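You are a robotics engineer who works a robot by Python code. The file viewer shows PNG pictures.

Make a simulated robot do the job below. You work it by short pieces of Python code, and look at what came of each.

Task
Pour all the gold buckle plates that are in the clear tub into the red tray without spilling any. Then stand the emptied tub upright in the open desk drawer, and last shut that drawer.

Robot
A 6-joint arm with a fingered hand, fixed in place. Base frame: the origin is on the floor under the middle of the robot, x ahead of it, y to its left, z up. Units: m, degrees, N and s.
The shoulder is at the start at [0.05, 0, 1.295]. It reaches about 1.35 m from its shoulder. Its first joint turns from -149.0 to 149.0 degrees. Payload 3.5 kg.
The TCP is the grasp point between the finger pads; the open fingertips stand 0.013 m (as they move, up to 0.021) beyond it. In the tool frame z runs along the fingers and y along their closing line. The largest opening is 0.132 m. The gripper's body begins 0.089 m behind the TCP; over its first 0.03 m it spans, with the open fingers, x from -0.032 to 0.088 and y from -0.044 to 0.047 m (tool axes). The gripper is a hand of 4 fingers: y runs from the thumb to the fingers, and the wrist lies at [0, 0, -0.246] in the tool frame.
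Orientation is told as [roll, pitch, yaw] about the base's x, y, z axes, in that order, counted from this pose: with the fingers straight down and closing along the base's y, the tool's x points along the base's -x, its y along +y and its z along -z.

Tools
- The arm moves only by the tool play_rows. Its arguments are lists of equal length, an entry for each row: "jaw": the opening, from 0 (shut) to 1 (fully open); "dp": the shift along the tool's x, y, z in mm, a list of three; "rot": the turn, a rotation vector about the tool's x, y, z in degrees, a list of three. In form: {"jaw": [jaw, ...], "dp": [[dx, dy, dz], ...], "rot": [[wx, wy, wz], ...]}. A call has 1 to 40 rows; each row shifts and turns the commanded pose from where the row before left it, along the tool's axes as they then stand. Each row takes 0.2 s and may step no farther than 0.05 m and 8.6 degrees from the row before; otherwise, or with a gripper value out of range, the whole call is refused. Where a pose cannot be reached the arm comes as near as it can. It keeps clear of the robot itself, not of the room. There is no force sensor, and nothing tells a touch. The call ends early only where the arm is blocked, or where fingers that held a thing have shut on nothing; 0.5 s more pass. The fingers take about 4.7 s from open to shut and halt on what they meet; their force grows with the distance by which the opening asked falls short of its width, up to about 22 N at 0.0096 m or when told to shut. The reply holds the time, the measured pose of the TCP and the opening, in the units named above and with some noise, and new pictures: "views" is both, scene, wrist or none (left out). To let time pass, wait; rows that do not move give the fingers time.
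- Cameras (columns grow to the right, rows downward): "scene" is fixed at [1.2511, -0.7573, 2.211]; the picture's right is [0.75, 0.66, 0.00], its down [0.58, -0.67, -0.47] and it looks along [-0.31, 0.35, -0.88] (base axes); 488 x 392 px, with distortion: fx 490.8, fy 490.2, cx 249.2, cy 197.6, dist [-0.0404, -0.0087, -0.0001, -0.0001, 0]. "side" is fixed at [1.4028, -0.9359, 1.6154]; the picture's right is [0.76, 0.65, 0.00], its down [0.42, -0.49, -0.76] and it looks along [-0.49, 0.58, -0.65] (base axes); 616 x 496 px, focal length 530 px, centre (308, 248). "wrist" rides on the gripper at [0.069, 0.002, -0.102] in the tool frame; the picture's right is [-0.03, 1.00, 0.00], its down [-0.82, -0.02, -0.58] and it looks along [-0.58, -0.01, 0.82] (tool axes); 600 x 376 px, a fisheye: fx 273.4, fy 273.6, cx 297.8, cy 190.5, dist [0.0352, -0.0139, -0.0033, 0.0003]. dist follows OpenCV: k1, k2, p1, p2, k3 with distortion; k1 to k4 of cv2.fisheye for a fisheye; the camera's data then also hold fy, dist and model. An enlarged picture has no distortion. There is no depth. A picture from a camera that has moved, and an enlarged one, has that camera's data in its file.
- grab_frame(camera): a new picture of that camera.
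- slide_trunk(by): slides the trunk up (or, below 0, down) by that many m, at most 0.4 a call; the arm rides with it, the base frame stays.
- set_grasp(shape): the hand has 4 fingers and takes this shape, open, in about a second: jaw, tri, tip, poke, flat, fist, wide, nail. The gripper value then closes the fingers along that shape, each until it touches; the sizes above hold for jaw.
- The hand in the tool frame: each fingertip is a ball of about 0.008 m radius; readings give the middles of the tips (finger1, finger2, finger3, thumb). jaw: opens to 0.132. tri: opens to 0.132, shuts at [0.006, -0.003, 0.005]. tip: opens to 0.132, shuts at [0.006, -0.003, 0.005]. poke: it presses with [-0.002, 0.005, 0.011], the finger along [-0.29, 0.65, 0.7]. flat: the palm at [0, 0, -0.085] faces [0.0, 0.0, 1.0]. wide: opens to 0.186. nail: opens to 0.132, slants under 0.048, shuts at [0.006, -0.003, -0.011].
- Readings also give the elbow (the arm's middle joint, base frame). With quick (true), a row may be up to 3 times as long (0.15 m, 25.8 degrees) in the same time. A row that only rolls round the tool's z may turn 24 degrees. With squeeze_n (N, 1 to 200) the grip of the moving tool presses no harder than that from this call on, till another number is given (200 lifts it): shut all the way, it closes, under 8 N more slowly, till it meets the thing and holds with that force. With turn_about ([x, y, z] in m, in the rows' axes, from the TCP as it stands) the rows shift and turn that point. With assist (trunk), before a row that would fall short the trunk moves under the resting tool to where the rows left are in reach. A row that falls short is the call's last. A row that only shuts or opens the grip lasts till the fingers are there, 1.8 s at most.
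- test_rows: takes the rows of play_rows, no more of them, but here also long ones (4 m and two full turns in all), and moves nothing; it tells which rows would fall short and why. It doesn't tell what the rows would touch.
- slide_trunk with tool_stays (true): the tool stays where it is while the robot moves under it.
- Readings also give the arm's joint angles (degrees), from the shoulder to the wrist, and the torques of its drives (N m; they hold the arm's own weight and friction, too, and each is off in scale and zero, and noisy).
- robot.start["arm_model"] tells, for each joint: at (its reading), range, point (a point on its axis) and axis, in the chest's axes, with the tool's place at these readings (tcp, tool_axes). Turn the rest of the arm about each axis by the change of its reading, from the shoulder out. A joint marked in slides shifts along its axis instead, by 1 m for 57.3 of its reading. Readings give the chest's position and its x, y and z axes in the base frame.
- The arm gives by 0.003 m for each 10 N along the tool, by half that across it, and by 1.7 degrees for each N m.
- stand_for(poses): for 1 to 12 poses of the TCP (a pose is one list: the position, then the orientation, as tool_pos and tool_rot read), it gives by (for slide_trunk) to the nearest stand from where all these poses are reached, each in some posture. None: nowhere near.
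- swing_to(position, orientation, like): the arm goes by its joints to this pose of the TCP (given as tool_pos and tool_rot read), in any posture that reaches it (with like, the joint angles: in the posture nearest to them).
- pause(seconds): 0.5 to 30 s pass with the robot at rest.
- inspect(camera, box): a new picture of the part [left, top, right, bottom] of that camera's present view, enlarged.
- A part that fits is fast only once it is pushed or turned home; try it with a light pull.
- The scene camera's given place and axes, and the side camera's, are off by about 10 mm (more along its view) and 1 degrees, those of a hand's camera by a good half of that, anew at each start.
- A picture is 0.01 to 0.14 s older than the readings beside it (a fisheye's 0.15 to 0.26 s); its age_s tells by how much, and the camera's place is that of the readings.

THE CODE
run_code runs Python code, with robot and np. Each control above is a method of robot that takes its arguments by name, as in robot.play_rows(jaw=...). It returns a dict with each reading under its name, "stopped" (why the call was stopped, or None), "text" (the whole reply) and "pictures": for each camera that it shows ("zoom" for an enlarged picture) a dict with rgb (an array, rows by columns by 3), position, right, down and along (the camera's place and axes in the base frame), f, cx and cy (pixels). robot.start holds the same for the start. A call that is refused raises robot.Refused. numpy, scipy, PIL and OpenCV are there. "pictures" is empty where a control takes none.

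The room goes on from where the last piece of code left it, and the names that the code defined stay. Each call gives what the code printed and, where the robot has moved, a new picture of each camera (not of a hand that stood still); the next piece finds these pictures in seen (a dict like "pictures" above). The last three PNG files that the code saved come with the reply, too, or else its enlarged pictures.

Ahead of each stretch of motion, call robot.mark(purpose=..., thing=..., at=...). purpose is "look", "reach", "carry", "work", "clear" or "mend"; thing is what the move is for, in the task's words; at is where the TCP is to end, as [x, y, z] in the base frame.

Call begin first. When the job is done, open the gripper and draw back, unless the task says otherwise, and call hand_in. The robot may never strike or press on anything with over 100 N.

Request:
begin()

```text
The code runs in /workdir/runs/start0.
clock: 0.0
tool_pos: [0.3129, -0.485, 1.0481]
tool_rot: [0.0, 0.0, 0.0]
width: 0.1318
shape: jaw
fingertips: [[0.0177, 0.0741, 0.0051], [-0.0182, 0.0741, 0.0056], [-0.0179, -0.0745, 0.0056], [0.0173, -0.0736, 0.0056]]
joint angles: [61.6, 0.0, 2.0, 2.0, 0.0, -90.0, -151.6]
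joint torques: [-0.07, 0.04, 0.02, 0.01, -0.02, 0.01, 0.01]
elbow: [0.2661, -0.3968, 1.2961]
trunk travel left (down, up): [-0.96, 0.01]
chest position: [-0.0003, 0.0006, 1.2935]
chest axes: [[1.0, 0.0, 0.0], [0.0, 1.0, 0.0], [0.0, 0.0, 1.0]]
at 0 s; pictures: scene, wrist, side
```

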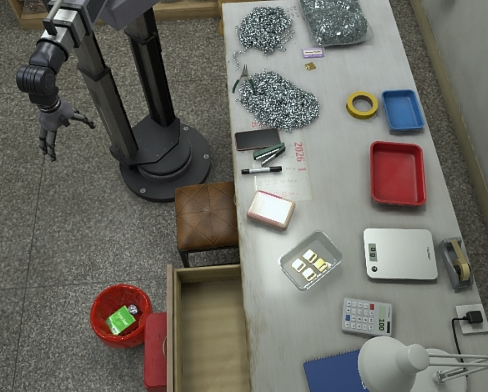

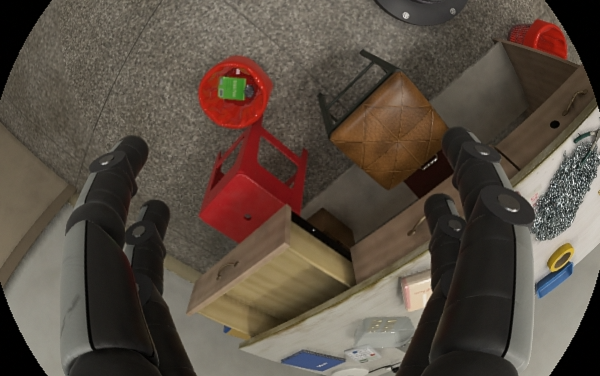

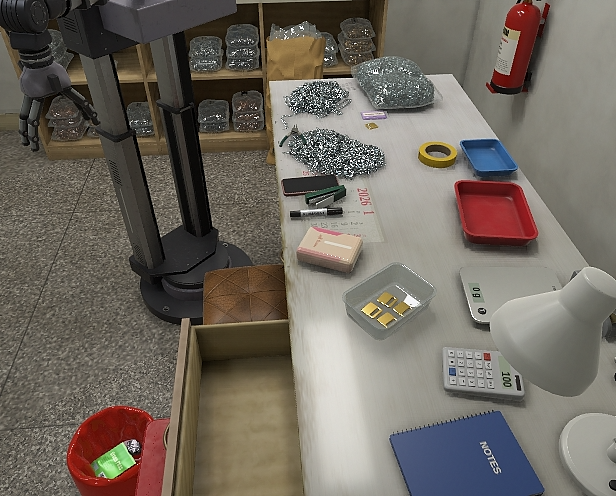

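```python
s=robot.start
print(s.keys())
for k,v in s.items():
    if k not in('pictures',): print(k,v)
for c,p in s['pictures'].items():
    print(c,{k:v for k,v in p.items() if k!='rgb'})
z1=robot.inspect(camera='side',box=[320,240,460,350])
z2=robot.inspect(camera='scene',box=[260,215,360,300])
z3=robot.inspect(camera='side',box=[130,290,360,496])
print(z1['text'])
print({k:v for k,v in z1['pictures']['zoom'].items() if k!='rgb'})
```

```text
dict_keys(['stopped', 'text', 'clock', 'tool_pos', 'tool_rot', 'width', 'shape', 'fingertips', 'joint angles', 'joint torques', 'elbow', 'trunk travel left (down, up)', 'chest position', 'chest axes', 'pictures', 'arm_model'])
stopped None
text clock: 0.0
tool_pos: [0.3129, -0.485, 1.0481]
tool_rot: [0.0, 0.0, 0.0]
width: 0.1318
shape: jaw
fingertips: [[0.0177, 0.0741, 0.0051], [-0.0182, 0.0741, 0.0056], [-0.0179, -0.0745, 0.0056], [0.0173, -0.0736, 0.0056]]
joint angles: [61.6, 0.0, 2.0, 2.0, 0.0, -90.0, -151.6]
joint torques: [-0.07, 0.04, 0.02, 0.01, -0.02, 0.01, 0.01]
elbow: [0.2661, -0.3968, 1.2961]
trunk travel left (down, up): [-0.96, 0.01]
chest position: [-0.0003, 0.0006, 1.2935]
chest axes: [[1.0, 0.0, 0.0], [0.0, 1.0, 0.0], [0.0, 0.0, 1.0]]
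clock 0.0
tool_pos [0.3129, -0.485, 1.0481]
tool_rot [0.0, 0.0, 0.0]
width 0.1318
shape jaw
fingertips [[0.0177, 0.0741, 0.0051], [-0.0182, 0.0741, 0.0056], [-0.0179, -0.0745, 0.0056], [0.0173, -0.0736, 0.0056]]
joint angles [61.6, 0.0, 2.0, 2.0, 0.0, -90.0, -151.6]
joint torques [-0.07, 0.04, 0.02, 0.01, -0.02, 0.01, 0.01]
elbow [0.2661, -0.3968, 1.2961]
trunk travel left (down, up) [-0.96, 0.01]
chest position [-0.0003, 0.0006, 1.2935]
chest axes [[1.0, 0.0, 0.0], [0.0, 1.0, 0.0], [0.0, 0.0, 1.0]]
arm_model {'at': [61.58, 0.0, 2.03, 2.03, 0.0, -90.0, -151.58], 'range': [[-147.0, 147.0], [0.0, 0.0], [0.0, 18.0], [0.0, 18.0], [-164.0, 164.0], [-115.0, 115.0], [-172.0, 172.0]], 'point': [[0.05, 0.0, -0.11], [0.05, 0.0, 0.0], [0.2382, -0.3478, 0.0], [0.2647, -0.3967, 0.0], [0.2647, -0.3967, 0.0], [0.3122, -0.4846, 0.0], [0.3122, -0.4846, -0.065]], 'axis': [[0.0, 0.0, -1.0], [0.0, 0.0, 0.0], [0.4759, -0.8795, 0.0], [0.4759, -0.8795, 0.0], [0.4759, -0.8795, 0.0], [-0.8795, -0.4759, 0.0001], [-0.0001, 0.0, -1.0]], 'slides': [False, False, True, True, False, False, False], 'tcp': [0.3122, -0.4846, -0.2463], 'tool_axes': [[-1.0, 0.0, 0.0001], [0.0, 1.0, 0.0], [-0.0001, 0.0, -1.0]]}
scene {'position': array([ 1.2511, -0.7573,  2.211 ]), 'right': array([0.7549, 0.6558, 0.    ]), 'down': array([ 0.5789, -0.6664, -0.4699]), 'along': array([-0.3082,  0.3548, -0.8827]), 'f': 490.8, 'cx': 249.2, 'cy': 197.6, 'fy': 490.2, 'dist': array([-0.0404, -0.0087, -0.0001, -0.0001,  0.    ]), 'model': 'radial', 'age_s': 0.063}
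wrist {'position': array([ 0.2432, -0.4829,  1.1506]), 'right': array([ 0.0237,  0.9997, -0.0025]), 'down': array([ 0.816 , -0.018 ,  0.5777]), 'along': array([ 0.5775, -0.0157, -0.8162]), 'f': 273.4, 'cx': 297.8, 'cy': 190.5, 'fy': 273.6, 'dist': array([ 0.0352, -0.0139, -0.0033,  0.0003]), 'model': 'fisheye', 'age_s': 0.193}
side {'position': array([ 1.4028, -0.9359,  1.6154]), 'right': array([0.7631, 0.6463, 0.    ]), 'down': array([ 0.4191, -0.4948, -0.7612]), 'along': array([-0.492 ,  0.5809, -0.6485]), 'f': 530.0, 'cx': 308.0, 'cy': 248.0, 'age_s': 0.085}
4.40 times; it has an f, cx and cy of its own
{'position': array([ 1.4028, -0.9359,  1.6154]), 'right': array([0.7631, 0.6463, 0.    ]), 'down': array([ 0.4191, -0.4948, -0.7612]), 'along': array([-0.492 ,  0.5809, -0.6485]), 'f': 2332.0, 'cx': -52.8, 'cy': 41.2, 'age_s': 0.085}
at 0 s; pictures: 002_zoom.png, 003_zoom.png, 004_zoom.png
```

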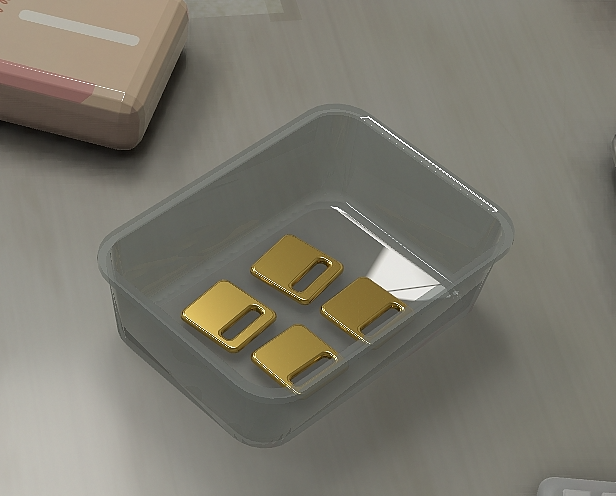

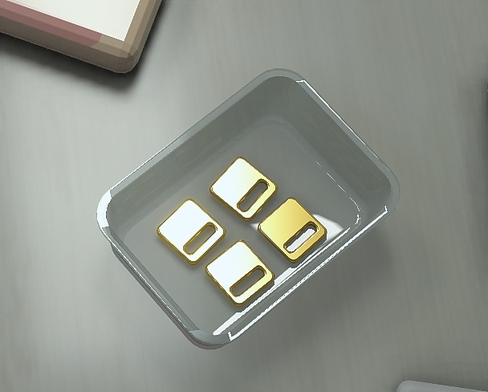

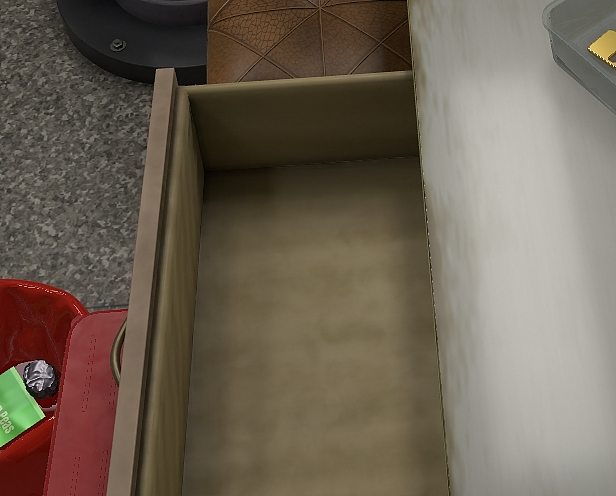

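```python
import cv2
from PIL import Image, ImageDraw
from scipy.spatial.transform import Rotation as Rot
np.set_printoptions(precision=4,suppress=True)
def ray(p,u,v):
    fx=p['f']; fy=p.get('fy',fx)
    K=np.array([[fx,0,p['cx']],[0,fy,p['cy']],[0,0,1.]])
    pt=np.array([[[u,v]]],float)
    if p.get('model')=='fisheye':
        x,y=cv2.fisheye.undistortPoints(pt,K,np.array(p['dist'],float))[0,0]
    elif p.get('model')=='radial':
        x,y=cv2.undistortPoints(pt,K,np.array(p['dist'],float))[0,0]
    else:
        x,y=(u-p['cx'])/fx,(v-p['cy'])/fy
    d=np.array(p['right'])*x+np.array(p['down'])*y+np.array(p['along'])
    return np.array(p['position'],float),d/np.linalg.norm(d)
def proj(p,X):
    X=np.atleast_2d(np.array(X,float))
    R=np.array([p['right'],p['down'],p['along']],float)
    Xc=(X-np.array(p['position']))@R.T
    fx=p['f']; fy=p.get('fy',fx)
    K=np.array([[fx,0,p['cx']],[0,fy,p['cy']],[0,0,1.]])
    if p.get('model')=='fisheye':
        r=np.hypot(Xc[:,0],Xc[:,1]); th=np.arctan2(r,Xc[:,2]); k=p['dist']
        td=th*(1+k[0]*th**2+k[1]*th**4+k[2]*th**6+k[3]*th**8)
        return np.c_[p['cx']+fx*td*Xc[:,0]/r,p['cy']+fy*td*Xc[:,1]/r]
    d=np.array(p['dist'],float) if p.get('model')=='radial' else np.zeros(5)
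    return cv2.projectPoints(Xc,np.zeros(3),np.zeros(3),K,d)[0][:,0]
def onz(p,u,v,z):
    o,d=ray(p,u,v); return o+d*(z-o[2])/d[2]
def tri(*obs):
    A=np.zeros((3,3));b=np.zeros(3);rs=[]
    for p,u,v in obs:
        o,d=ray(p,u,v); M=np.eye(3)-np.outer(d,d); A+=M;b+=M@o; rs.append((o,M))
    X=np.linalg.solve(A,b)
    return X,[round(float(np.linalg.norm(M@(X-o))),4) for o,M in rs]
def zoom(cam,box): return robot.inspect(camera=cam,box=box)['pictures']['zoom']
Z1=z1['pictures']['zoom'];Z2=z2['pictures']['zoom'];Z3=z3['pictures']['zoom']
S0=robot.start['pictures']
for a,b in [((310,275),(252,193)),((240,323),(202,238)),((311,371),(248,281)),((380,321),(301,238)),((362,116),(301,81)),((497,211),(386,207))]:
    print(tri((Z1,*a),(Z2,*b)))
Z4=zoom('side',[440,160,560,260]); Z5=zoom('scene',[350,130,450,220]); Z6=zoom('wrist',[170,190,380,360])
```

```text
(array([ 1.0349, -0.2235,  0.8015]), [0.005, 0.005])
(array([ 1.0287, -0.2716,  0.8033]), [0.0061, 0.0061])
(array([ 1.0699, -0.2743,  0.8018]), [0.0057, 0.0057])
(array([ 1.0782, -0.2283,  0.8032]), [0.0058, 0.0058])
(array([ 1.0176, -0.1584,  0.8496]), [0.0061, 0.0061])
(array([ 1.1152, -0.2073,  0.8833]), [0.0062, 0.0062])
at 0 s; pictures: 005_zoom.png, 006_zoom.png, 007_zoom.png
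```

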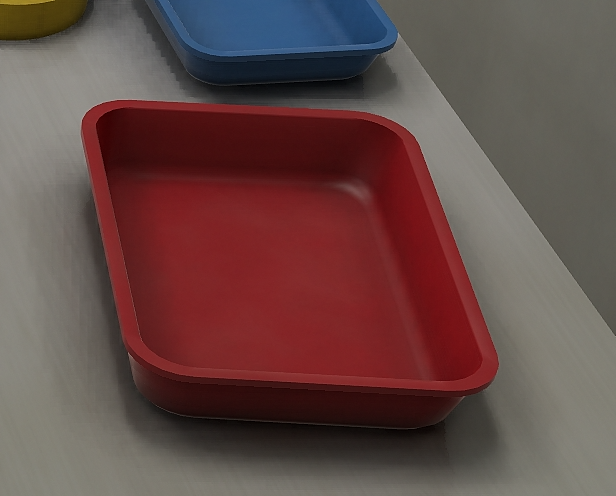

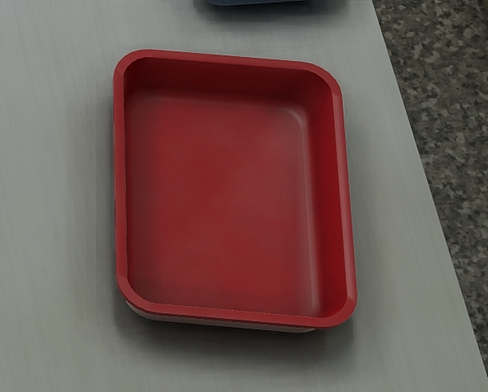

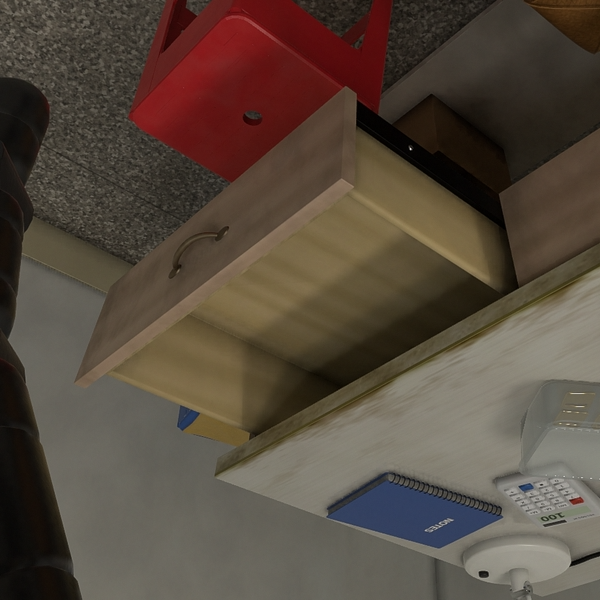

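```python
A1=zoom('scene',[20,90,120,170]); A2=zoom('side',[0,60,124,160]); A3=zoom('wrist',[270,300,420,376])
```

```text
at 0 s; pictures: 008_zoom.png, 009_zoom.png, 010_zoom.png
```

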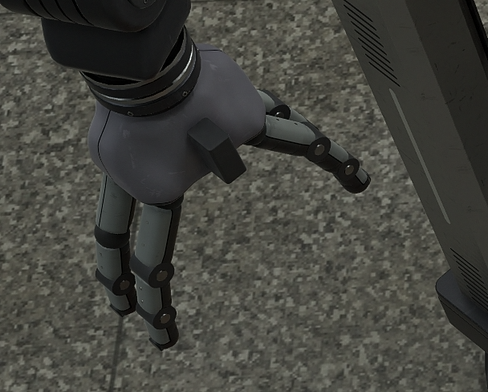

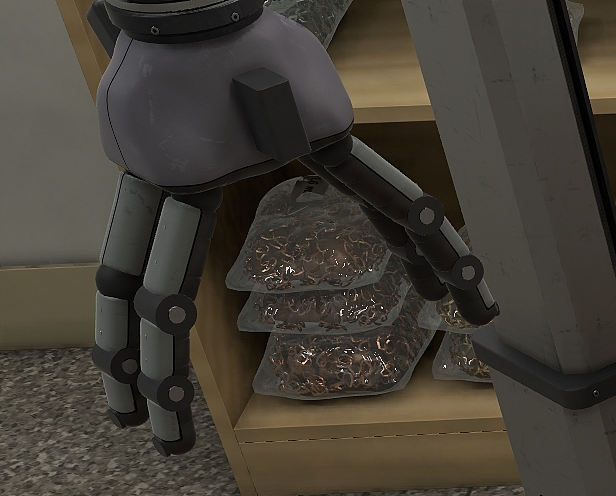

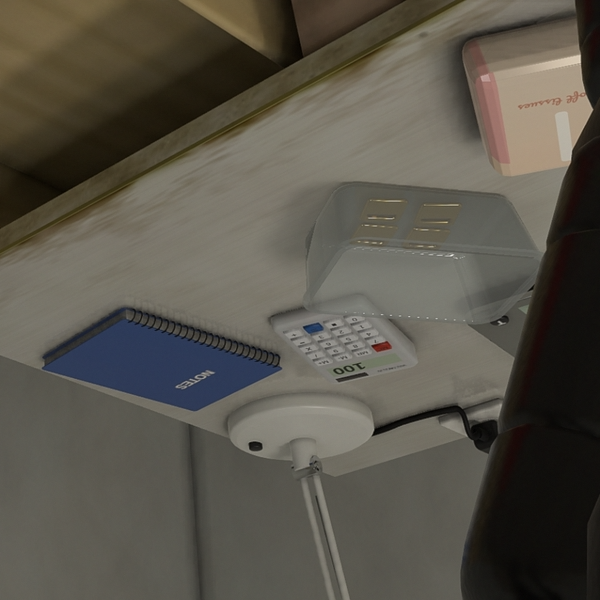

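```python
B1=zoom('scene',[290,288,420,392]); B2=zoom('side',[370,330,576,496]); B3=zoom('wrist',[480,200,600,320])
```

```text
at 0 s; pictures: 011_zoom.png, 012_zoom.png, 013_zoom.png
```

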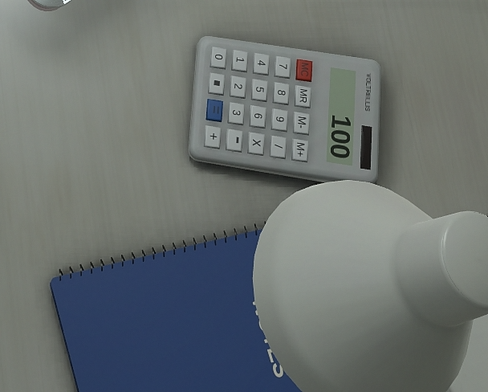

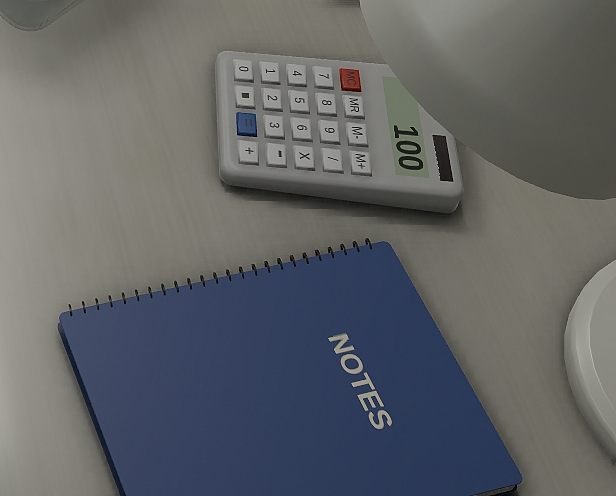

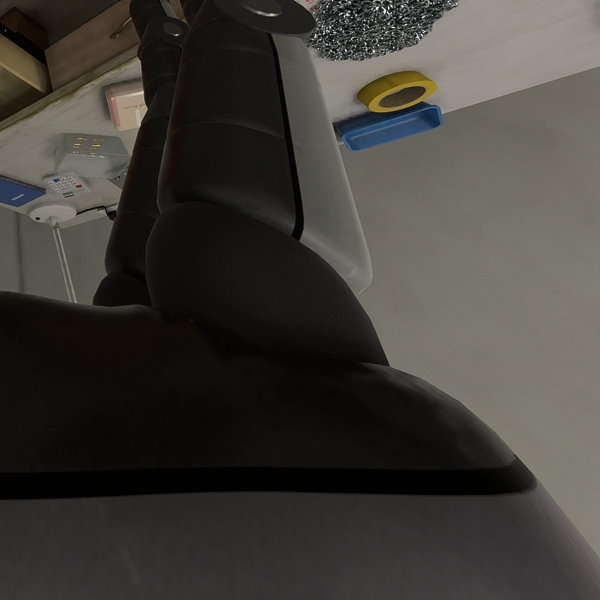

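```python
C1=zoom('scene',[80,240,270,392]); C2=zoom('scene',[100,120,260,250]); C3=zoom('side',[120,210,300,355])
```

```text
at 0 s; pictures: 014_zoom.png, 015_zoom.png, 016_zoom.png
```

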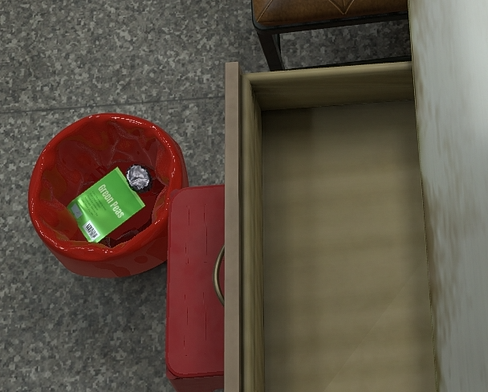

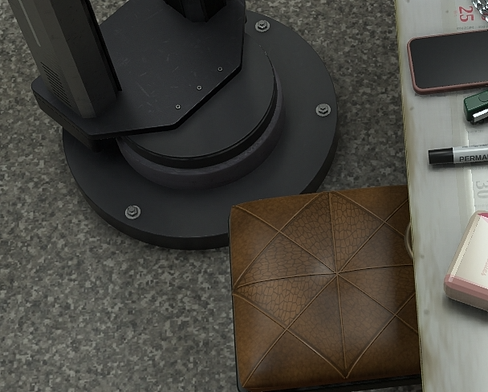

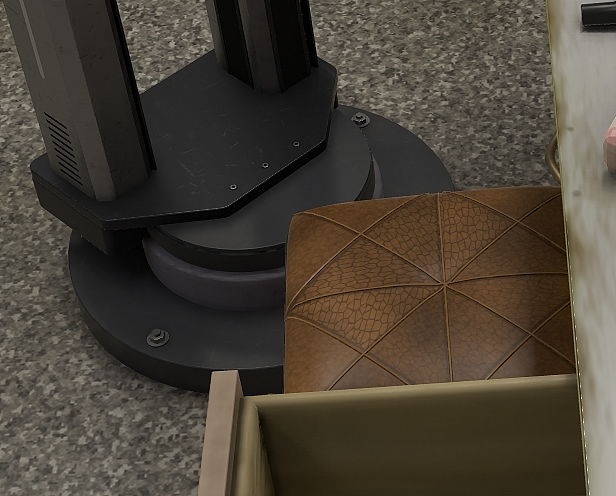

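```python
D1=zoom('wrist',[300,0,500,200]); D2=zoom('scene',[220,30,430,200]); D3=zoom('side',[260,60,530,270])
```

```text
at 0 s; pictures: 017_zoom.png, 018_zoom.png, 019_zoom.png
```

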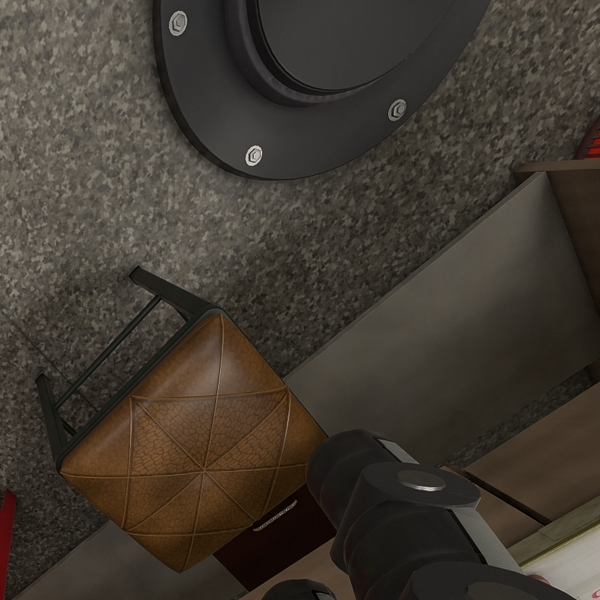

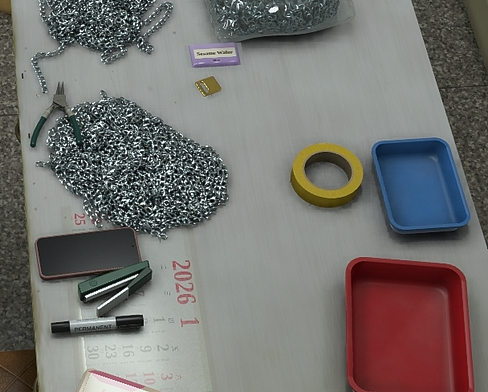

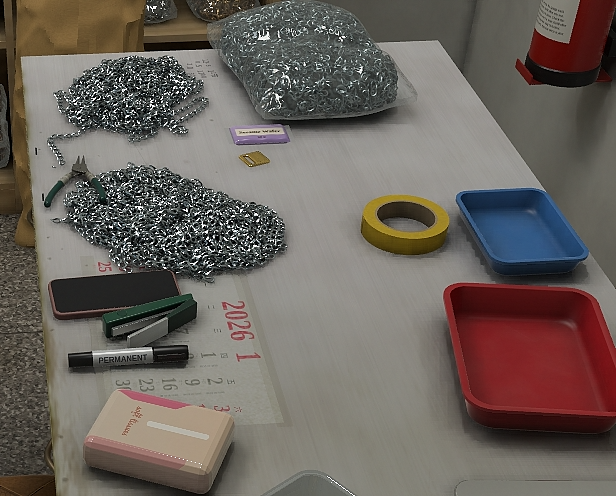

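```python
from scipy.optimize import least_squares
R0=np.array([[-1,0,0],[0,1,0],[0,0,-1.]])
def rpy2R(rpy): return Rot.from_euler('xyz',rpy,degrees=True).as_matrix()@R0
def R2rpy(R): return Rot.from_matrix(R@R0.T).as_euler('xyz',degrees=True)
for n in ['Z1','Z3','Z4','A2','B2','C3','D3']: globals()[n]['cam']='side'
for n in ['Z2','Z5','A1','B1','C1','C2','D2']: globals()[n]['cam']='scene'
for n in ['Z6','A3','B3','D1']: globals()[n]['cam']='wrist'; globals()[n]['Rt']=R0.copy()
for c in S0: S0[c]['cam']=c
S0['wrist']['Rt']=R0.copy()
CI={'scene':0,'side':1,'wrist':2}
def corr(p,par=None):
    par=PAR if par is None else par
    c=par[6*CI[p['cam']]:6*CI[p['cam']]+6]
    t=c[:3]; w=c[3:]
    if p['cam']=='wrist': t=p['Rt']@t; w=p['Rt']@w
    Rm=Rot.from_rotvec(w).as_matrix()
    q={k:v for k,v in p.items()}
    q['position']=np.array(p['position'])+t
    for k in('right','down','along'): q[k]=Rm@np.array(p[k])
    return q
L={
'p1':[(Z1,310,275),(Z2,252,193)],
'p2':[(Z1,240,323),(Z2,202,238)],
'p3':[(Z1,311,371),(Z2,248,281)],
'p4':[(Z1,380,321),(Z2,301,238)],
'calcR':[(B1,304.5,69),(B2,351,78),(A3,381.5,347)],
'calcB':[(B1,214.5,109.5),(B2,246.5,122.5),(A3,313.5,328.5)],
'nb1':[(B1,50,279),(B2,58,315),(A3,126,318)],
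'nb2':[(B2,387,239),(A3,283,368)],
'nb3':[(B2,523,482),(A3,196,411)],
'dr1':[(C1,225.5,62),(C3,212,371),(Z6,341,178),(Z3,156.5,69)],
'dr2':[(C1,238,61.5),(C3,237.5,370),(Z6,354,187),(Z3,174,68)],
'stool':[(C2,336,273),(C3,444,285),(D1,204,472)],
'bolt1':[(C2,132.5,211.5),(C3,158,336.5),(D1,179,22.5)],
'bolt3':[(C2,323.5,109),(C3,360.5,118.5),(D1,398,110)],
'tape':[(D2,327,170.5),(D3,405.5,215),(B3,402,96.5)],
'lone':[(D2,208,86),(D3,254,157.5)],
'wafer':[(D2,215,52),(D3,259,131.5)],
's1':[(C2,178,106.5),(C3,233.5,187)],
's3':[(C2,220.5,69),(C3,296.5,143.5)],
}
tp=np.array(robot.start['tool_pos']); tips=[tp+R0@np.array(t) for t in robot.start['fingertips']]
for i,t in enumerate(tips): print(i,proj(A1,t),proj(A2,t),proj(S0['wrist'],t))
for k,o in L.items(): print(k,tri(*o))
print('box',tri((A1,222,150),(A2,275,115)))
```

```text
0 [[306.9114 141.4097]] [[438.5577 311.9255]] [[451.7289 146.4246]]
1 [[345.1305 172.8177]] [[482.6983 336.6762]] [[433.9262 205.1266]]
2 [[151.151  326.6155]] [[175.6709 463.3948]] [[163.7078 209.3205]]
3 [[115.23   293.0099]] [[136.0702 435.5786]] [[145.5308 152.8423]]
p1 (array([ 1.0349, -0.2235,  0.8015]), [0.005, 0.005])
p2 (array([ 1.0287, -0.2716,  0.8033]), [0.0061, 0.0061])
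p3 (array([ 1.0699, -0.2743,  0.8018]), [0.0057, 0.0057])
p4 (array([ 1.0782, -0.2283,  0.8032]), [0.0058, 0.0058])
calcR (array([ 1.2586, -0.2242,  0.7887]), [0.0081, 0.0092, 0.0066])
calcB (array([ 1.2231, -0.2961,  0.7849]), [0.0083, 0.0091, 0.0062])
nb1 (array([ 1.2042, -0.4816,  0.7807]), [0.0081, 0.0082, 0.0051])
nb2 (array([ 1.3194, -0.3169,  0.7838]), [0.0055, 0.0055])
nb3 (array([ 1.4369, -0.405 ,  0.7835]), [0.0042, 0.0042])
dr1 (array([ 0.6843, -0.5169,  0.7354]), [0.0113, 0.0062, 0.0087, 0.0058])
dr2 (array([ 0.6961, -0.5058,  0.7356]), [0.011, 0.006, 0.0083, 0.0059])
stool (array([ 0.56  , -0.2061,  0.4856]), [0.011, 0.0114, 0.0075])
bolt1 (array([ 0.061 , -0.2137,  0.0801]), [0.0168, 0.0126, 0.0121])
bolt3 (array([0.2012, 0.0402, 0.2815]), [0.0761, 0.0507, 0.0396])
tape (array([0.8016, 0.3821, 0.7947]), [0.0099, 0.0138, 0.0077])
lone (array([0.5657, 0.3729, 0.8175]), [0.0051, 0.0051])
wafer (array([0.5299, 0.4368, 0.8213]), [0.0057, 0.0057])
s1 (array([ 0.0921, -0.0878,  0.2596]), [0.0036, 0.0036])
s3 (array([0.094 , 0.0044, 0.2638]), [0.0042, 0.0042])
box (array([ 0.3817, -0.4904,  1.1879]), [0.0033, 0.0033])
at 0 s; pictures: none, as the robot has not moved
```

```python
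L['bolt3']=[(C2,323.5,109),(D1,398,110)]
L['bolt4']=[(C2,262,25.5),(C3,360.5,118.5)]
KN=[(tips[1],(A2,481,308)),(tips[0],(A2,431,283)),(tips[2],(A2,173,436)),(tips[3],(A2,128,409)),(tips[1],(A1,357,180)),(tips[2],(A1,163.5,336)),(tips[3],(A1,123,303))]
PLANE=[]
def BA(L,KN,verbose=True):
    keys=list(L)
    X0=np.concatenate([np.zeros(18)]+[tri(*L[k])[0] for k in keys])
    rays={k:[ray(*o) for o in L[k]] for k in keys}
    def rr(p,o,d,par):
        c=par[6*CI[p['cam']]:6*CI[p['cam']]+6]; t=c[:3];w=c[3:]
        if p['cam']=='wrist': t=p['Rt']@t; w=p['Rt']@w
        return o+t,Rot.from_rotvec(w).apply(d)
    kr=[ray(*o) for X,o in KN]
    def res(x):
        par=x[:18]; r=[]
        sig=np.array([.008]*3+[.012]*3+[.008]*3+[.012]*3+[.004]*3+[.007]*3)
        r.append(par/sig)
        for i,k in enumerate(keys):
            X=x[18+3*i:21+3*i]
            for ob,(o,d) in zip(L[k],rays[k]):
                o,d=rr(ob[0],o,d,par); v=X-o; v/=np.linalg.norm(v)
                r.append((v-d)/(0.002 if ob[0]['cam']=='wrist' else 0.0007))
        for (X,ob),(o,d) in zip(KN,kr):
            o,d=rr(ob[0],o,d,par); v=X-o; v/=np.linalg.norm(v); r.append((v-d)/0.0015)
        return np.concatenate(r)
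    sol=least_squares(res,X0,loss='soft_l1')
    P={k:sol.x[18+3*i:21+3*i] for i,k in enumerate(keys)}
    cov=np.linalg.inv(sol.jac.T@sol.jac); sd=np.sqrt(np.diag(cov))
    if verbose:
        print(sol.cost); print(sol.x[:18].reshape(3,6))
        for i,k in enumerate(keys): print(k,P[k],sd[18+3*i:21+3*i],tri(*[(corr(p,sol.x[:18]),u,v) for p,u,v in L[k]])[1])
    return sol.x[:18],P
PAR,P=BA(L,KN)
```

```text
6.4491050385128785
[[-0.0015 -0.0025 -0.0033  0.0006  0.0057 -0.0002]
 [ 0.0007  0.0015  0.0028 -0.0111 -0.0072 -0.001 ]
 [-0.0005  0.0037  0.0031 -0.0021  0.0016 -0.0008]]
p1 [ 1.0245 -0.2082  0.7637] [0.0037 0.0048 0.0058] [0.0004, 0.0004]
p2 [ 1.0174 -0.2575  0.7649] [0.0037 0.0047 0.0059] [0.0009, 0.0009]
p3 [ 1.0603 -0.2606  0.7643] [0.0037 0.0047 0.0058] [0.0002, 0.0002]
p4 [ 1.0691 -0.2136  0.7661] [0.0037 0.0049 0.0058] [0.0002, 0.0002]
calcR [ 1.2572 -0.2226  0.78  ] [0.0042 0.0052 0.0059] [0.0006, 0.0002, 0.0007]
calcB [ 1.2215 -0.295   0.7764] [0.004  0.0049 0.0056] [0.0001, 0.0001, 0.0002]
nb1 [ 1.2026 -0.4815  0.7723] [0.0039 0.0045 0.0055] [0.0006, 0.0005, 0.0011]
nb2 [ 1.3264 -0.314   0.774 ] [0.0044 0.0055 0.0062] [0.0005, 0.0005]
nb3 [ 1.4451 -0.4031  0.7732] [0.0049 0.0058 0.0068] [0.0004, 0.0004]
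dr1 [ 0.6825 -0.5178  0.7248] [0.0029 0.0028 0.0036] [0.0004, 0.0002, 0.0006, 0.0004]
dr2 [ 0.6944 -0.5066  0.725 ] [0.0029 0.0029 0.0037] [0.0003, 0.0003, 0.0002, 0.0002]
stool [ 0.5566 -0.205   0.4739] [0.0036 0.0042 0.0052] [0.0009, 0.001, 0.0011]
bolt1 [ 0.0447 -0.2074  0.0458] [0.0074 0.0059 0.0107] [0.0007, 0.0005, 0.0003]
bolt3 [0.1495 0.1507 0.0487] [0.0073 0.0081 0.0128] [0.0004, 0.0004]
tape [0.7994 0.384  0.7858] [0.0046 0.0061 0.0061] [0.0007, 0.0006, 0.0003]
lone [0.5337 0.4187 0.7646] [0.0058 0.0077 0.0074] [0.0, 0.0]
wafer [0.4953 0.4871 0.7666] [0.0063 0.0084 0.0077] [0.0006, 0.0006]
s1 [ 0.016  -0.0484  0.1538] [0.0095 0.0071 0.0124] [0.0002, 0.0002]
s3 [0.0177 0.0498 0.1571] [0.0098 0.0078 0.0127] [0.0004, 0.0004]
bolt4 [-0.0558  0.2081  0.0517] [0.0116 0.0099 0.0151] [0.0006, 0.0006]
at 0 s; pictures: none, as the robot has not moved
```

```python
def zoom(cam,box,Rt=None):
    p=robot.inspect(camera=cam,box=box)['pictures']['zoom']; p['cam']=cam
    if cam=='wrist': p['Rt']=Rt if Rt is not None else R0.copy()
    return p
T1=zoom('side',[336,256,442,342]); T2=zoom('scene',[270,228,352,294]); T3=zoom('wrist',[352,305,422,360])
def save(p,name,sc=2,lines=(),gain=None):
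    a=p['rgb']
    if gain: a=np.clip((a.astype(float)-gain[0])*gain[1],0,255).astype(np.uint8)
    im=Image.fromarray(a).resize((int(a.shape[1]*sc),int(a.shape[0]*sc)),Image.BICUBIC); d=ImageDraw.Draw(im)
    q=corr(p)
    for pts,col in lines:
        uv=(proj(q,pts)+0.5)*sc-0.5
        if len(uv)==1: d.ellipse([uv[0,0]-3,uv[0,1]-3,uv[0,0]+3,uv[0,1]+3],outline=col)
        else: d.line([tuple(x) for x in uv],fill=col,width=1)
    im.save(name)
save(T1,'t1.png',2,gain=(50,2.5));save(T2,'t2.png',2,gain=(50,2.2));save(T3,'t3.png',2,gain=(50,3))
```

```text
at 0 s; pictures: t1.png, t2.png, t3.png
```

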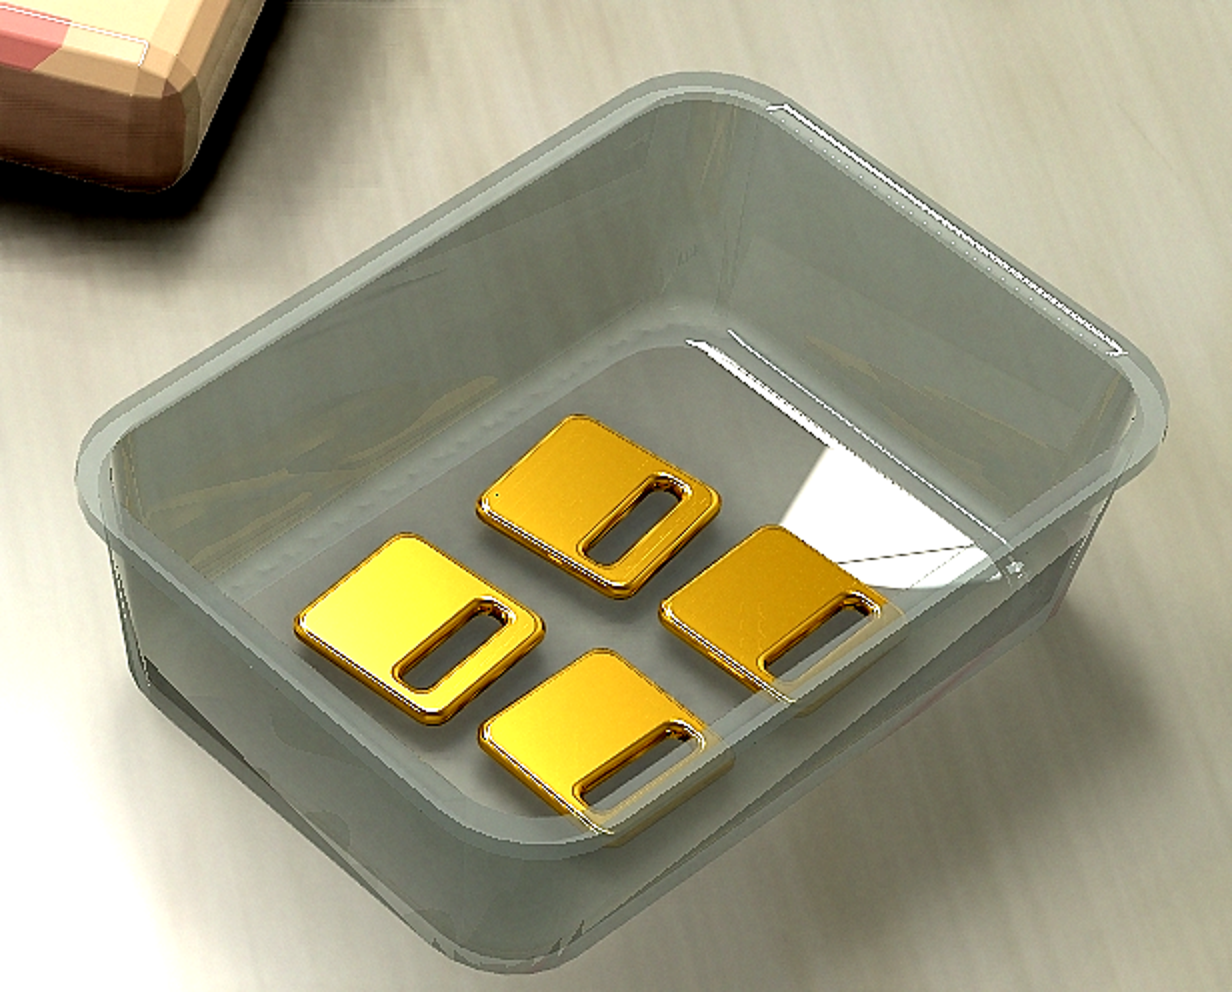

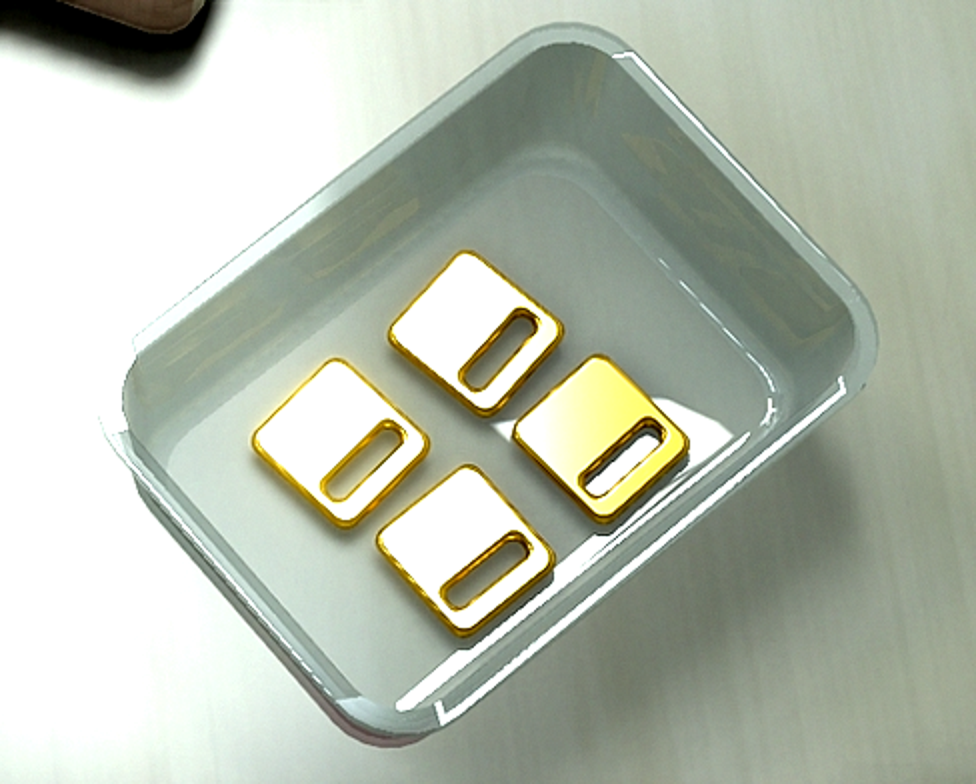

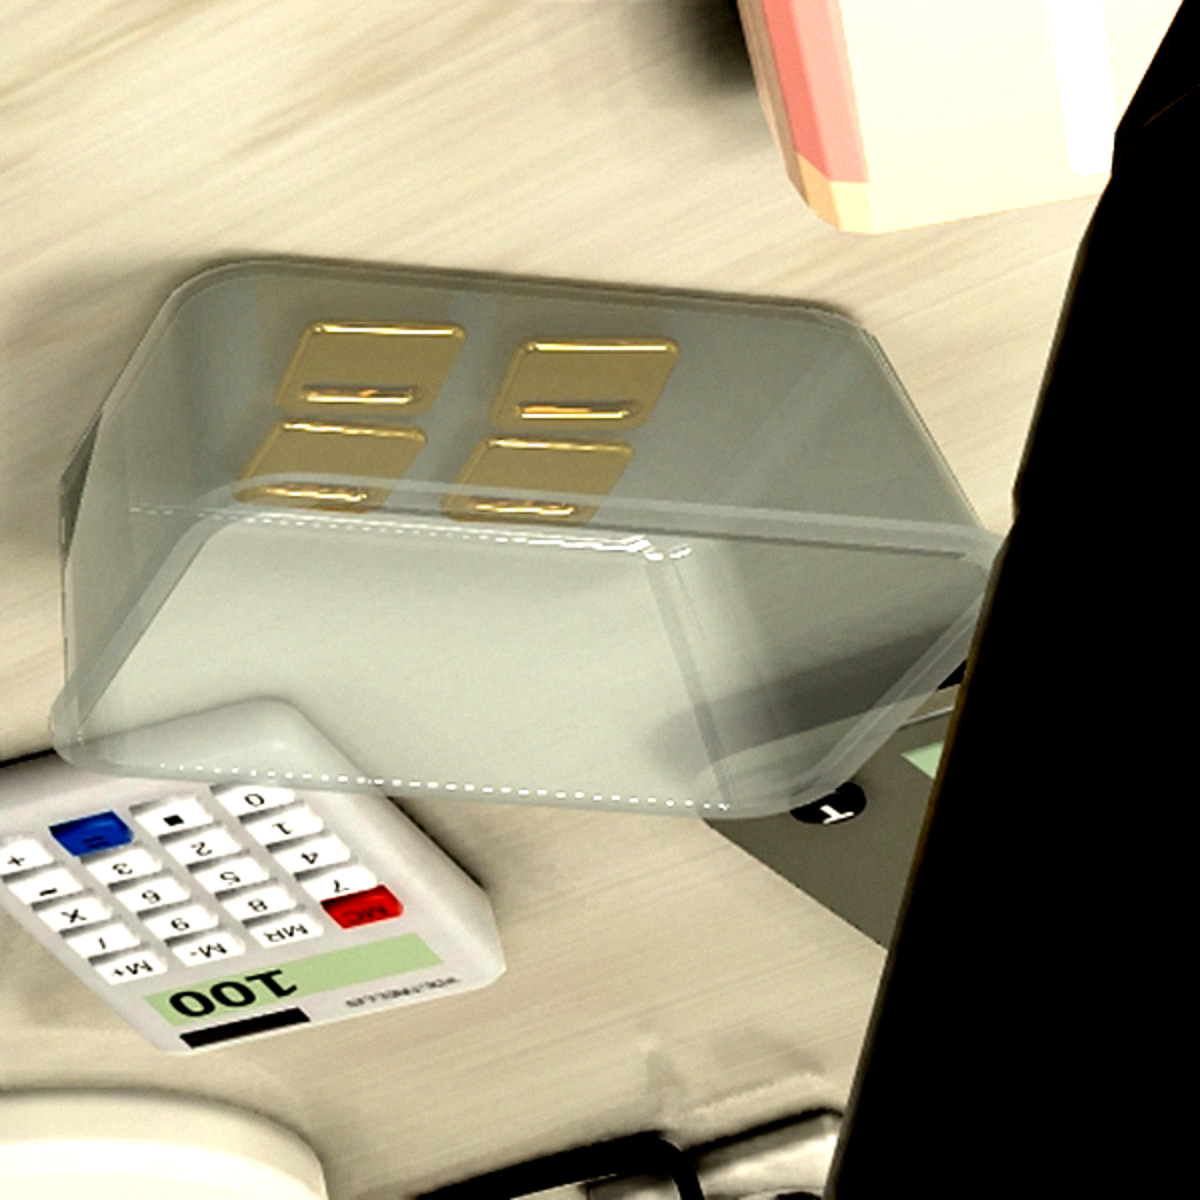

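```python
def sdrr(pt,cx,cy,a,hx,hy,r):
    c,s=np.cos(a),np.sin(a); dx,dy=pt[0]-cx,pt[1]-cy
    q=np.abs([c*dx+s*dy,-s*dx+c*dy])-[hx-r,hy-r]
    return np.linalg.norm(np.maximum(q,0))+min(max(q),0)-r
def rrpts(cx,cy,a,hx,hy,r,z,n=6):
    out=[]
    for k,(sx,sy) in enumerate([(1,1),(-1,1),(-1,-1),(1,-1)]):
        for t in np.linspace(0,np.pi/2,n)+k*np.pi/2:
            out.append([sx*(hx-r)+r*np.cos(t),sy*(hy-r)+r*np.sin(t)])
    out.append(out[0]); out=np.array(out); c,s=np.cos(a),np.sin(a)
    return np.c_[cx+c*out[:,0]-s*out[:,1],cy+s*out[:,0]+c*out[:,1],np.full(len(out),z)]
def fitrr(obs,x0,fixz=None):
    rs=[ray(corr(p),u,v) for p,u,v in obs]
    def res(x):
        z=x[6] if fixz is None else fixz
        return [sdrr(o+d*(z-o[2])/d[2],*x[:6]) for o,d in rs]
    s=least_squares(res,x0); return s.x,np.std(s.fun)
h=lambda p,l:[(p,u/2,v/2) for u,v in l]
obs=h(T1,[(77,470),(110,407),(300,281),(500,151),(630,84),(700,71),(780,95),(950,217),(1130,348),(1168,415),(1130,480),(900,641),(640,828),(540,859),(440,823),(250,665),(100,535)])+\
h(T2,[(565,22),(505,45),(400,127),(200,283),(632,51),(750,175),(862,295),(879,345),(850,398),(650,563),(445,728),(390,738),(335,705),(230,586),(112,450)])+\
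h(T3,[(300,475),(600,497),(900,519),(200,500),(110,620),(50,725),(110,775),(400,797),(740,818),(830,785),(930,670)])
tub,e=fitrr(obs,[1.05,-0.23,0,0.06,0.085,0.02,0.82]); print('tub rim',tub,np.degrees(tub[2]),e)
obs=h(T1,[(135,690),(200,757),(440,950),(510,974),(580,955),(800,792),(1040,630)])+h(T3,[(260,260),(500,278),(800,303),(860,325),(185,283),(130,365)])
tb,e=fitrr(obs,[1.05,-0.23,0,0.05,0.075,0.02,0.76],fixz=0.763); print('tub bottom',tb,np.degrees(tb[2]),e)
obs=[(Z4,*a) for a in [(81,130),(90,108),(120,100),(240,105),(360,111),(400,122),(420,150),(460,255),(498,355),(488,383),(450,392),(310,383),(180,372),(145,360),(125,335),(102,230)]]+[(Z5,*a) for a in [(113,80),(122,57),(145,49),(230,55),(310,63),(334,77),(343,100),(350,200),(356,295),(347,319),(322,327),(230,319),(150,311),(125,300),(117,280),(114,180)]]
tray,e=fitrr(obs,[1.05,0.2,0.7,0.08,0.11,0.02,0.80]); print('tray',tray,np.degrees(tray[2]),e)
# drawer
cz6=corr(Z6);cc1=corr(C1);cz3=corr(Z3)
print('front top far',onz(cz6,75,382,0.725),onz(cz6,82,388,0.725))
print('front top line',onz(cc1,224,390,.725),onz(cz3,106,494,.725))
print('desk edge',[onz(corr(S0['side']),u,v,0.76) for u,v in[(269,82),(290,320),(304,494)]],onz(cz6,216,477,0.76))
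print('floor corner',tri((cc1,262,111),(cz3,204,171)))
print('side top',tri((cc1,248,76),(cz3,187,90),(cz6,356,191)))
print('handle',tri((cc1,215,272),(cz3,114,358),(cz6,190,241)))
print('tissue',[onz(corr(S0['scene']),u,v,0.80) for u,v in[(257,190),(295,202),(285,229),(247,215)]])
save(T1,'t1.png',1.5,[(rrpts(*tub),'red'),(rrpts(*tb[:6],0.763),'blue')])
```

```text
tub rim [ 1.0344 -0.2354 -0.1768  0.0661  0.0891  0.0237  0.8149] -10.12803389869886 0.0012996452429130403
tub bottom [ 1.0349 -0.2337 -0.1773  0.0522  0.078   0.017   0.76  ] -10.157060161555309 0.0011984533312240184
tray [1.0614 0.2084 0.6093 0.0902 0.1201 0.0289 0.7996] 34.909634704135044 0.0007111202124616935
front top far [ 1.0361 -0.8698  0.725 ] [ 1.0507 -0.8651  0.725 ]
front top line [ 0.958  -0.7904  0.725 ] [ 0.9603 -0.7924  0.725 ]
desk edge [array([0.0311, 0.4555, 0.76  ]), array([ 0.8901, -0.3885,  0.76  ]), array([ 1.1517, -0.6487,  0.76  ])] [ 1.2217 -0.716   0.76  ]
floor corner (array([ 0.7214, -0.5146,  0.6011]), [0.0007, 0.0007])
side top (array([ 0.7131, -0.5085,  0.7115]), [0.0015, 0.0014, 0.0027])
handle (array([ 0.8444, -0.7062,  0.6622]), [0.003, 0.0039, 0.0026])
tissue [array([ 0.7498, -0.1536,  0.8   ]), array([ 0.8719, -0.1069,  0.8   ]), array([ 0.908 , -0.2029,  0.8   ]), array([ 0.7852, -0.2441,  0.8   ])]
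at 0 s; pictures: t1.png
```

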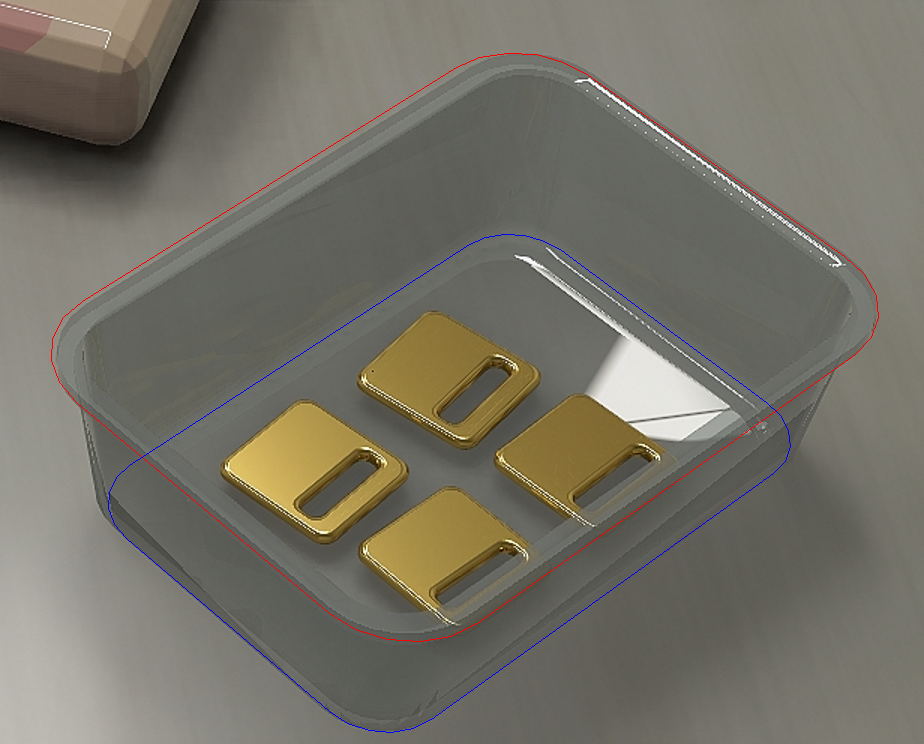

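```python
def onplane(p,u,v,nrm,c):
    o,d=ray(corr(p),u,v); nrm=np.array(nrm,float); return o+d*(c-o@nrm)/(d@nrm)
for nm,a,b in [('f3 pip',(176,314),(163,275)),('f3 dip',(176,394),(165,318)),('f2 pip',(427,216),(321,149)),('f2 dip',(468,272),(350,170))]:
    X=onplane(A2,*a,[1,0,0],0.342); print(nm,R0.T@(X-tp),R0.T@(tri((corr(A2),*a),(corr(A1),*b))[0]-tp))
print('base',R0.T@(onplane(A2,196,195,[1,0,0],0.342)-tp),R0.T@(onplane(A2,335,148,[1,0,0],0.342)-tp))
print('lamp top',tri((corr(S0['scene']),417,354),(corr(S0['side']),598,279)))
ang=np.radians(-44.7); U=np.array([np.cos(ang),np.sin(ang),0]); N=np.array([-np.sin(ang),np.cos(ang),0]); ZV=np.array([0,0,1.])
un=lambda X:np.array([X@U,X@N,X[2]])
print('dr',un(P['dr1']),un(P['dr2']),un(onz(cz6,75,382,0.725)))
print('front bottom',un(onplane(Z6,346,86,N,0.1118)))
print('handle posts',un(onplane(Z6,222,233,N,0.1118)),un(onplane(Z6,176,271,N,0.1118)))
zb=onplane(Z6,346,86,N,0.1118)[2]
print('neighbour bottom corner',un(onz(cz6,499,193,zb)),un(onz(cz6,598,127,zb)))
print('desk edge',[un(onz(corr(S0['side']),u,v,0.76)) for u,v in[(269,82),(290,320),(304,494)]],un(onz(cz6,216,477,0.76)), un(onplane(Z6,217,459,N,0.35)))
E1=zoom('side',[0,0,260,210]); E2=zoom('scene',[0,0,200,160]); E3=zoom('wrist',[330,170,450,290])
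```

```text
f3 pip [-0.0291 -0.0584 -0.0492] [-0.0287 -0.0584 -0.0491]
f3 dip [-0.0291 -0.07   -0.0171] [-0.0272 -0.0699 -0.0163]
f2 pip [-0.0291  0.0584 -0.0491] [-0.0269  0.0593 -0.048 ]
f2 dip [-0.0291  0.0694 -0.0181] [-0.0273  0.07   -0.0172]
base [-0.0291 -0.034  -0.0927] [-0.0291  0.0279 -0.0911]
lamp top (array([ 1.3782, -0.4033,  1.2024]), [0.0007, 0.0007])
dr [0.8493 0.1121 0.7248] [0.8499 0.1283 0.725 ] [1.3482 0.1105 0.725 ]
front bottom [0.8502 0.1118 0.5857]
handle posts [1.0571 0.1118 0.6651] [1.1502 0.1118 0.6664]
neighbour bottom corner [0.8448 0.366  0.5857] [0.6943 0.3644 0.5857]
desk edge [array([-0.2983,  0.3457,  0.76  ]), array([0.9059, 0.3499, 0.76  ]), array([1.2749, 0.349 , 0.76  ])] [1.372  0.3504 0.76  ] [1.3772 0.35   0.736 ]
at 0 s; pictures: 023_zoom.png, 024_zoom.png, 025_zoom.png
```

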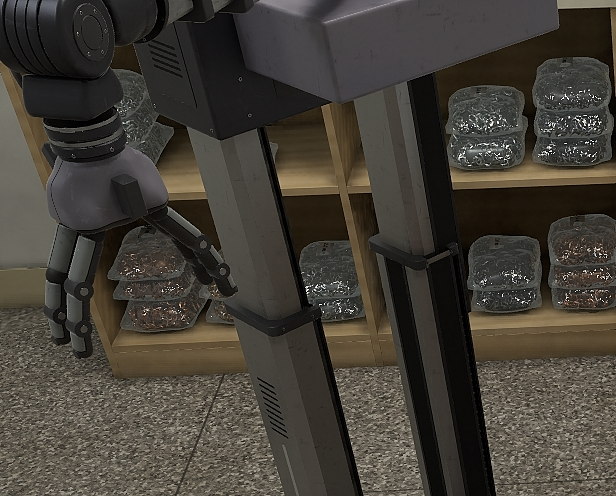

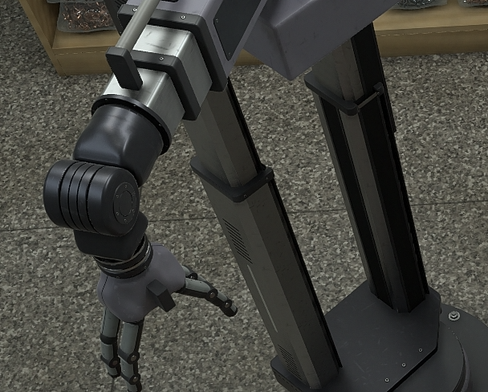

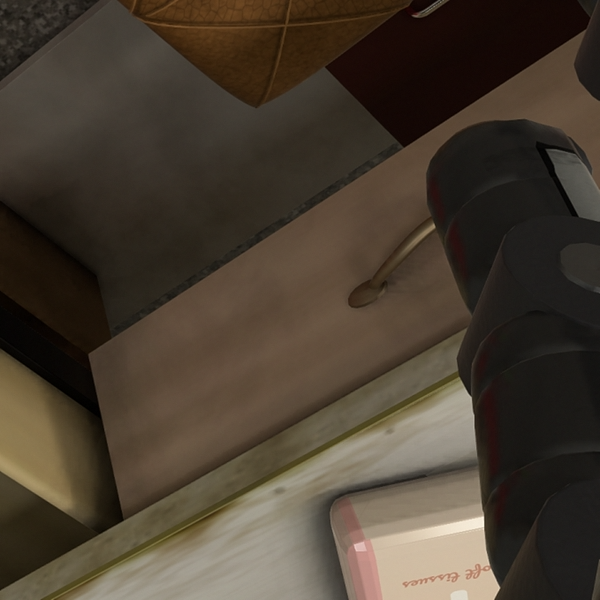

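```python
from scipy.spatial.transform import Slerp
def Rax(ax,deg): return Rot.from_rotvec(np.array(ax,float)/np.linalg.norm(ax)*np.radians(deg)).as_matrix()
def handR(rear_deg,lean):
    # tool x (camera side) towards 'rear'; lean>0 moves the wrist to the rear
    a=np.radians(rear_deg); x=np.array([np.cos(a),np.sin(a),0]); z=np.array([0,0,-1.]); l=np.radians(lean)
    z2=z*np.cos(l)-x*np.sin(l); x2=x*np.cos(l)+z*np.sin(l)
    return np.c_[x2,np.cross(z2,x2),z2]
CMD={'p':np.array(robot.start['tool_pos']),'R':rpy2R(robot.start['tool_rot'])}
def mkrows(poses,jaws,start=None):
    p,R=(CMD['p'],CMD['R']) if start is None else start
    dp=[];rot=[]
    for q,Q in poses:
        dp.append((R.T@(q-p)*1000).round(3).tolist()); rot.append(np.degrees(Rot.from_matrix(R.T@Q).as_rotvec()).round(4).tolist()); p,R=q,Q
    if np.isscalar(jaws): jaws=[jaws]*len(dp)
    return dict(jaw=[float(j) for j in jaws],dp=dp,rot=rot)
rear=80.
e_r=np.array([np.cos(np.radians(rear)),np.sin(np.radians(rear)),0])
Rg=handR(rear,20); pg=np.array([tub[0],tub[1],0.80])+0.025*e_r
print(R2rpy(Rg),pg)
pre=pg-0.10*Rg[:,2]
pourR=handR(112,-100); pourp=np.array([1.06,0.21,0.93])
plR=handR(135.3,20); plp=1.06*U+0.245*N+0.64*ZV
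t=robot.test_rows(**mkrows([(pre,Rg),(pg,Rg),(pg+[0,0,.1],Rg),(np.array([1.0,0.33,0.9]),handR(112,20)),(pourp,pourR),(pourp,handR(112,20)),(plp+[0,0,.28],plR),(plp,plR)],1))
print(t['text'])
print([R0.T@(onplane(A2,u,v,[0,1,0],-0.485-0.012)-tp) for u,v in [(233,78),(258,92),(277,160),(250,140)]])
```

```text
[   0.  -20. -100.] [ 1.0388 -0.2108  0.8   ]
would fall short: row 1, 2, 3, 4, 5, 6, 7, 8 (row 1: the arm can't take that pose from this posture; short by 0.797 m and 99.0 degrees; no clear posture reaches the last pose from here; with assist the robot looks for a place from which the rows are in reach)
fingertips at the last pose, as now bent (base frame): [[0.966, -0.508, 0.629], [0.99, -0.532, 0.642], [0.886, -0.637, 0.642], [0.862, -0.613, 0.629]]
[array([-0.0482, -0.012 , -0.1399]), array([-0.0666, -0.012 , -0.1393]), array([-0.0633, -0.012 , -0.1101]), array([-0.0446, -0.012 , -0.1131])]
at 0 s; pictures: scene, wrist, side
```

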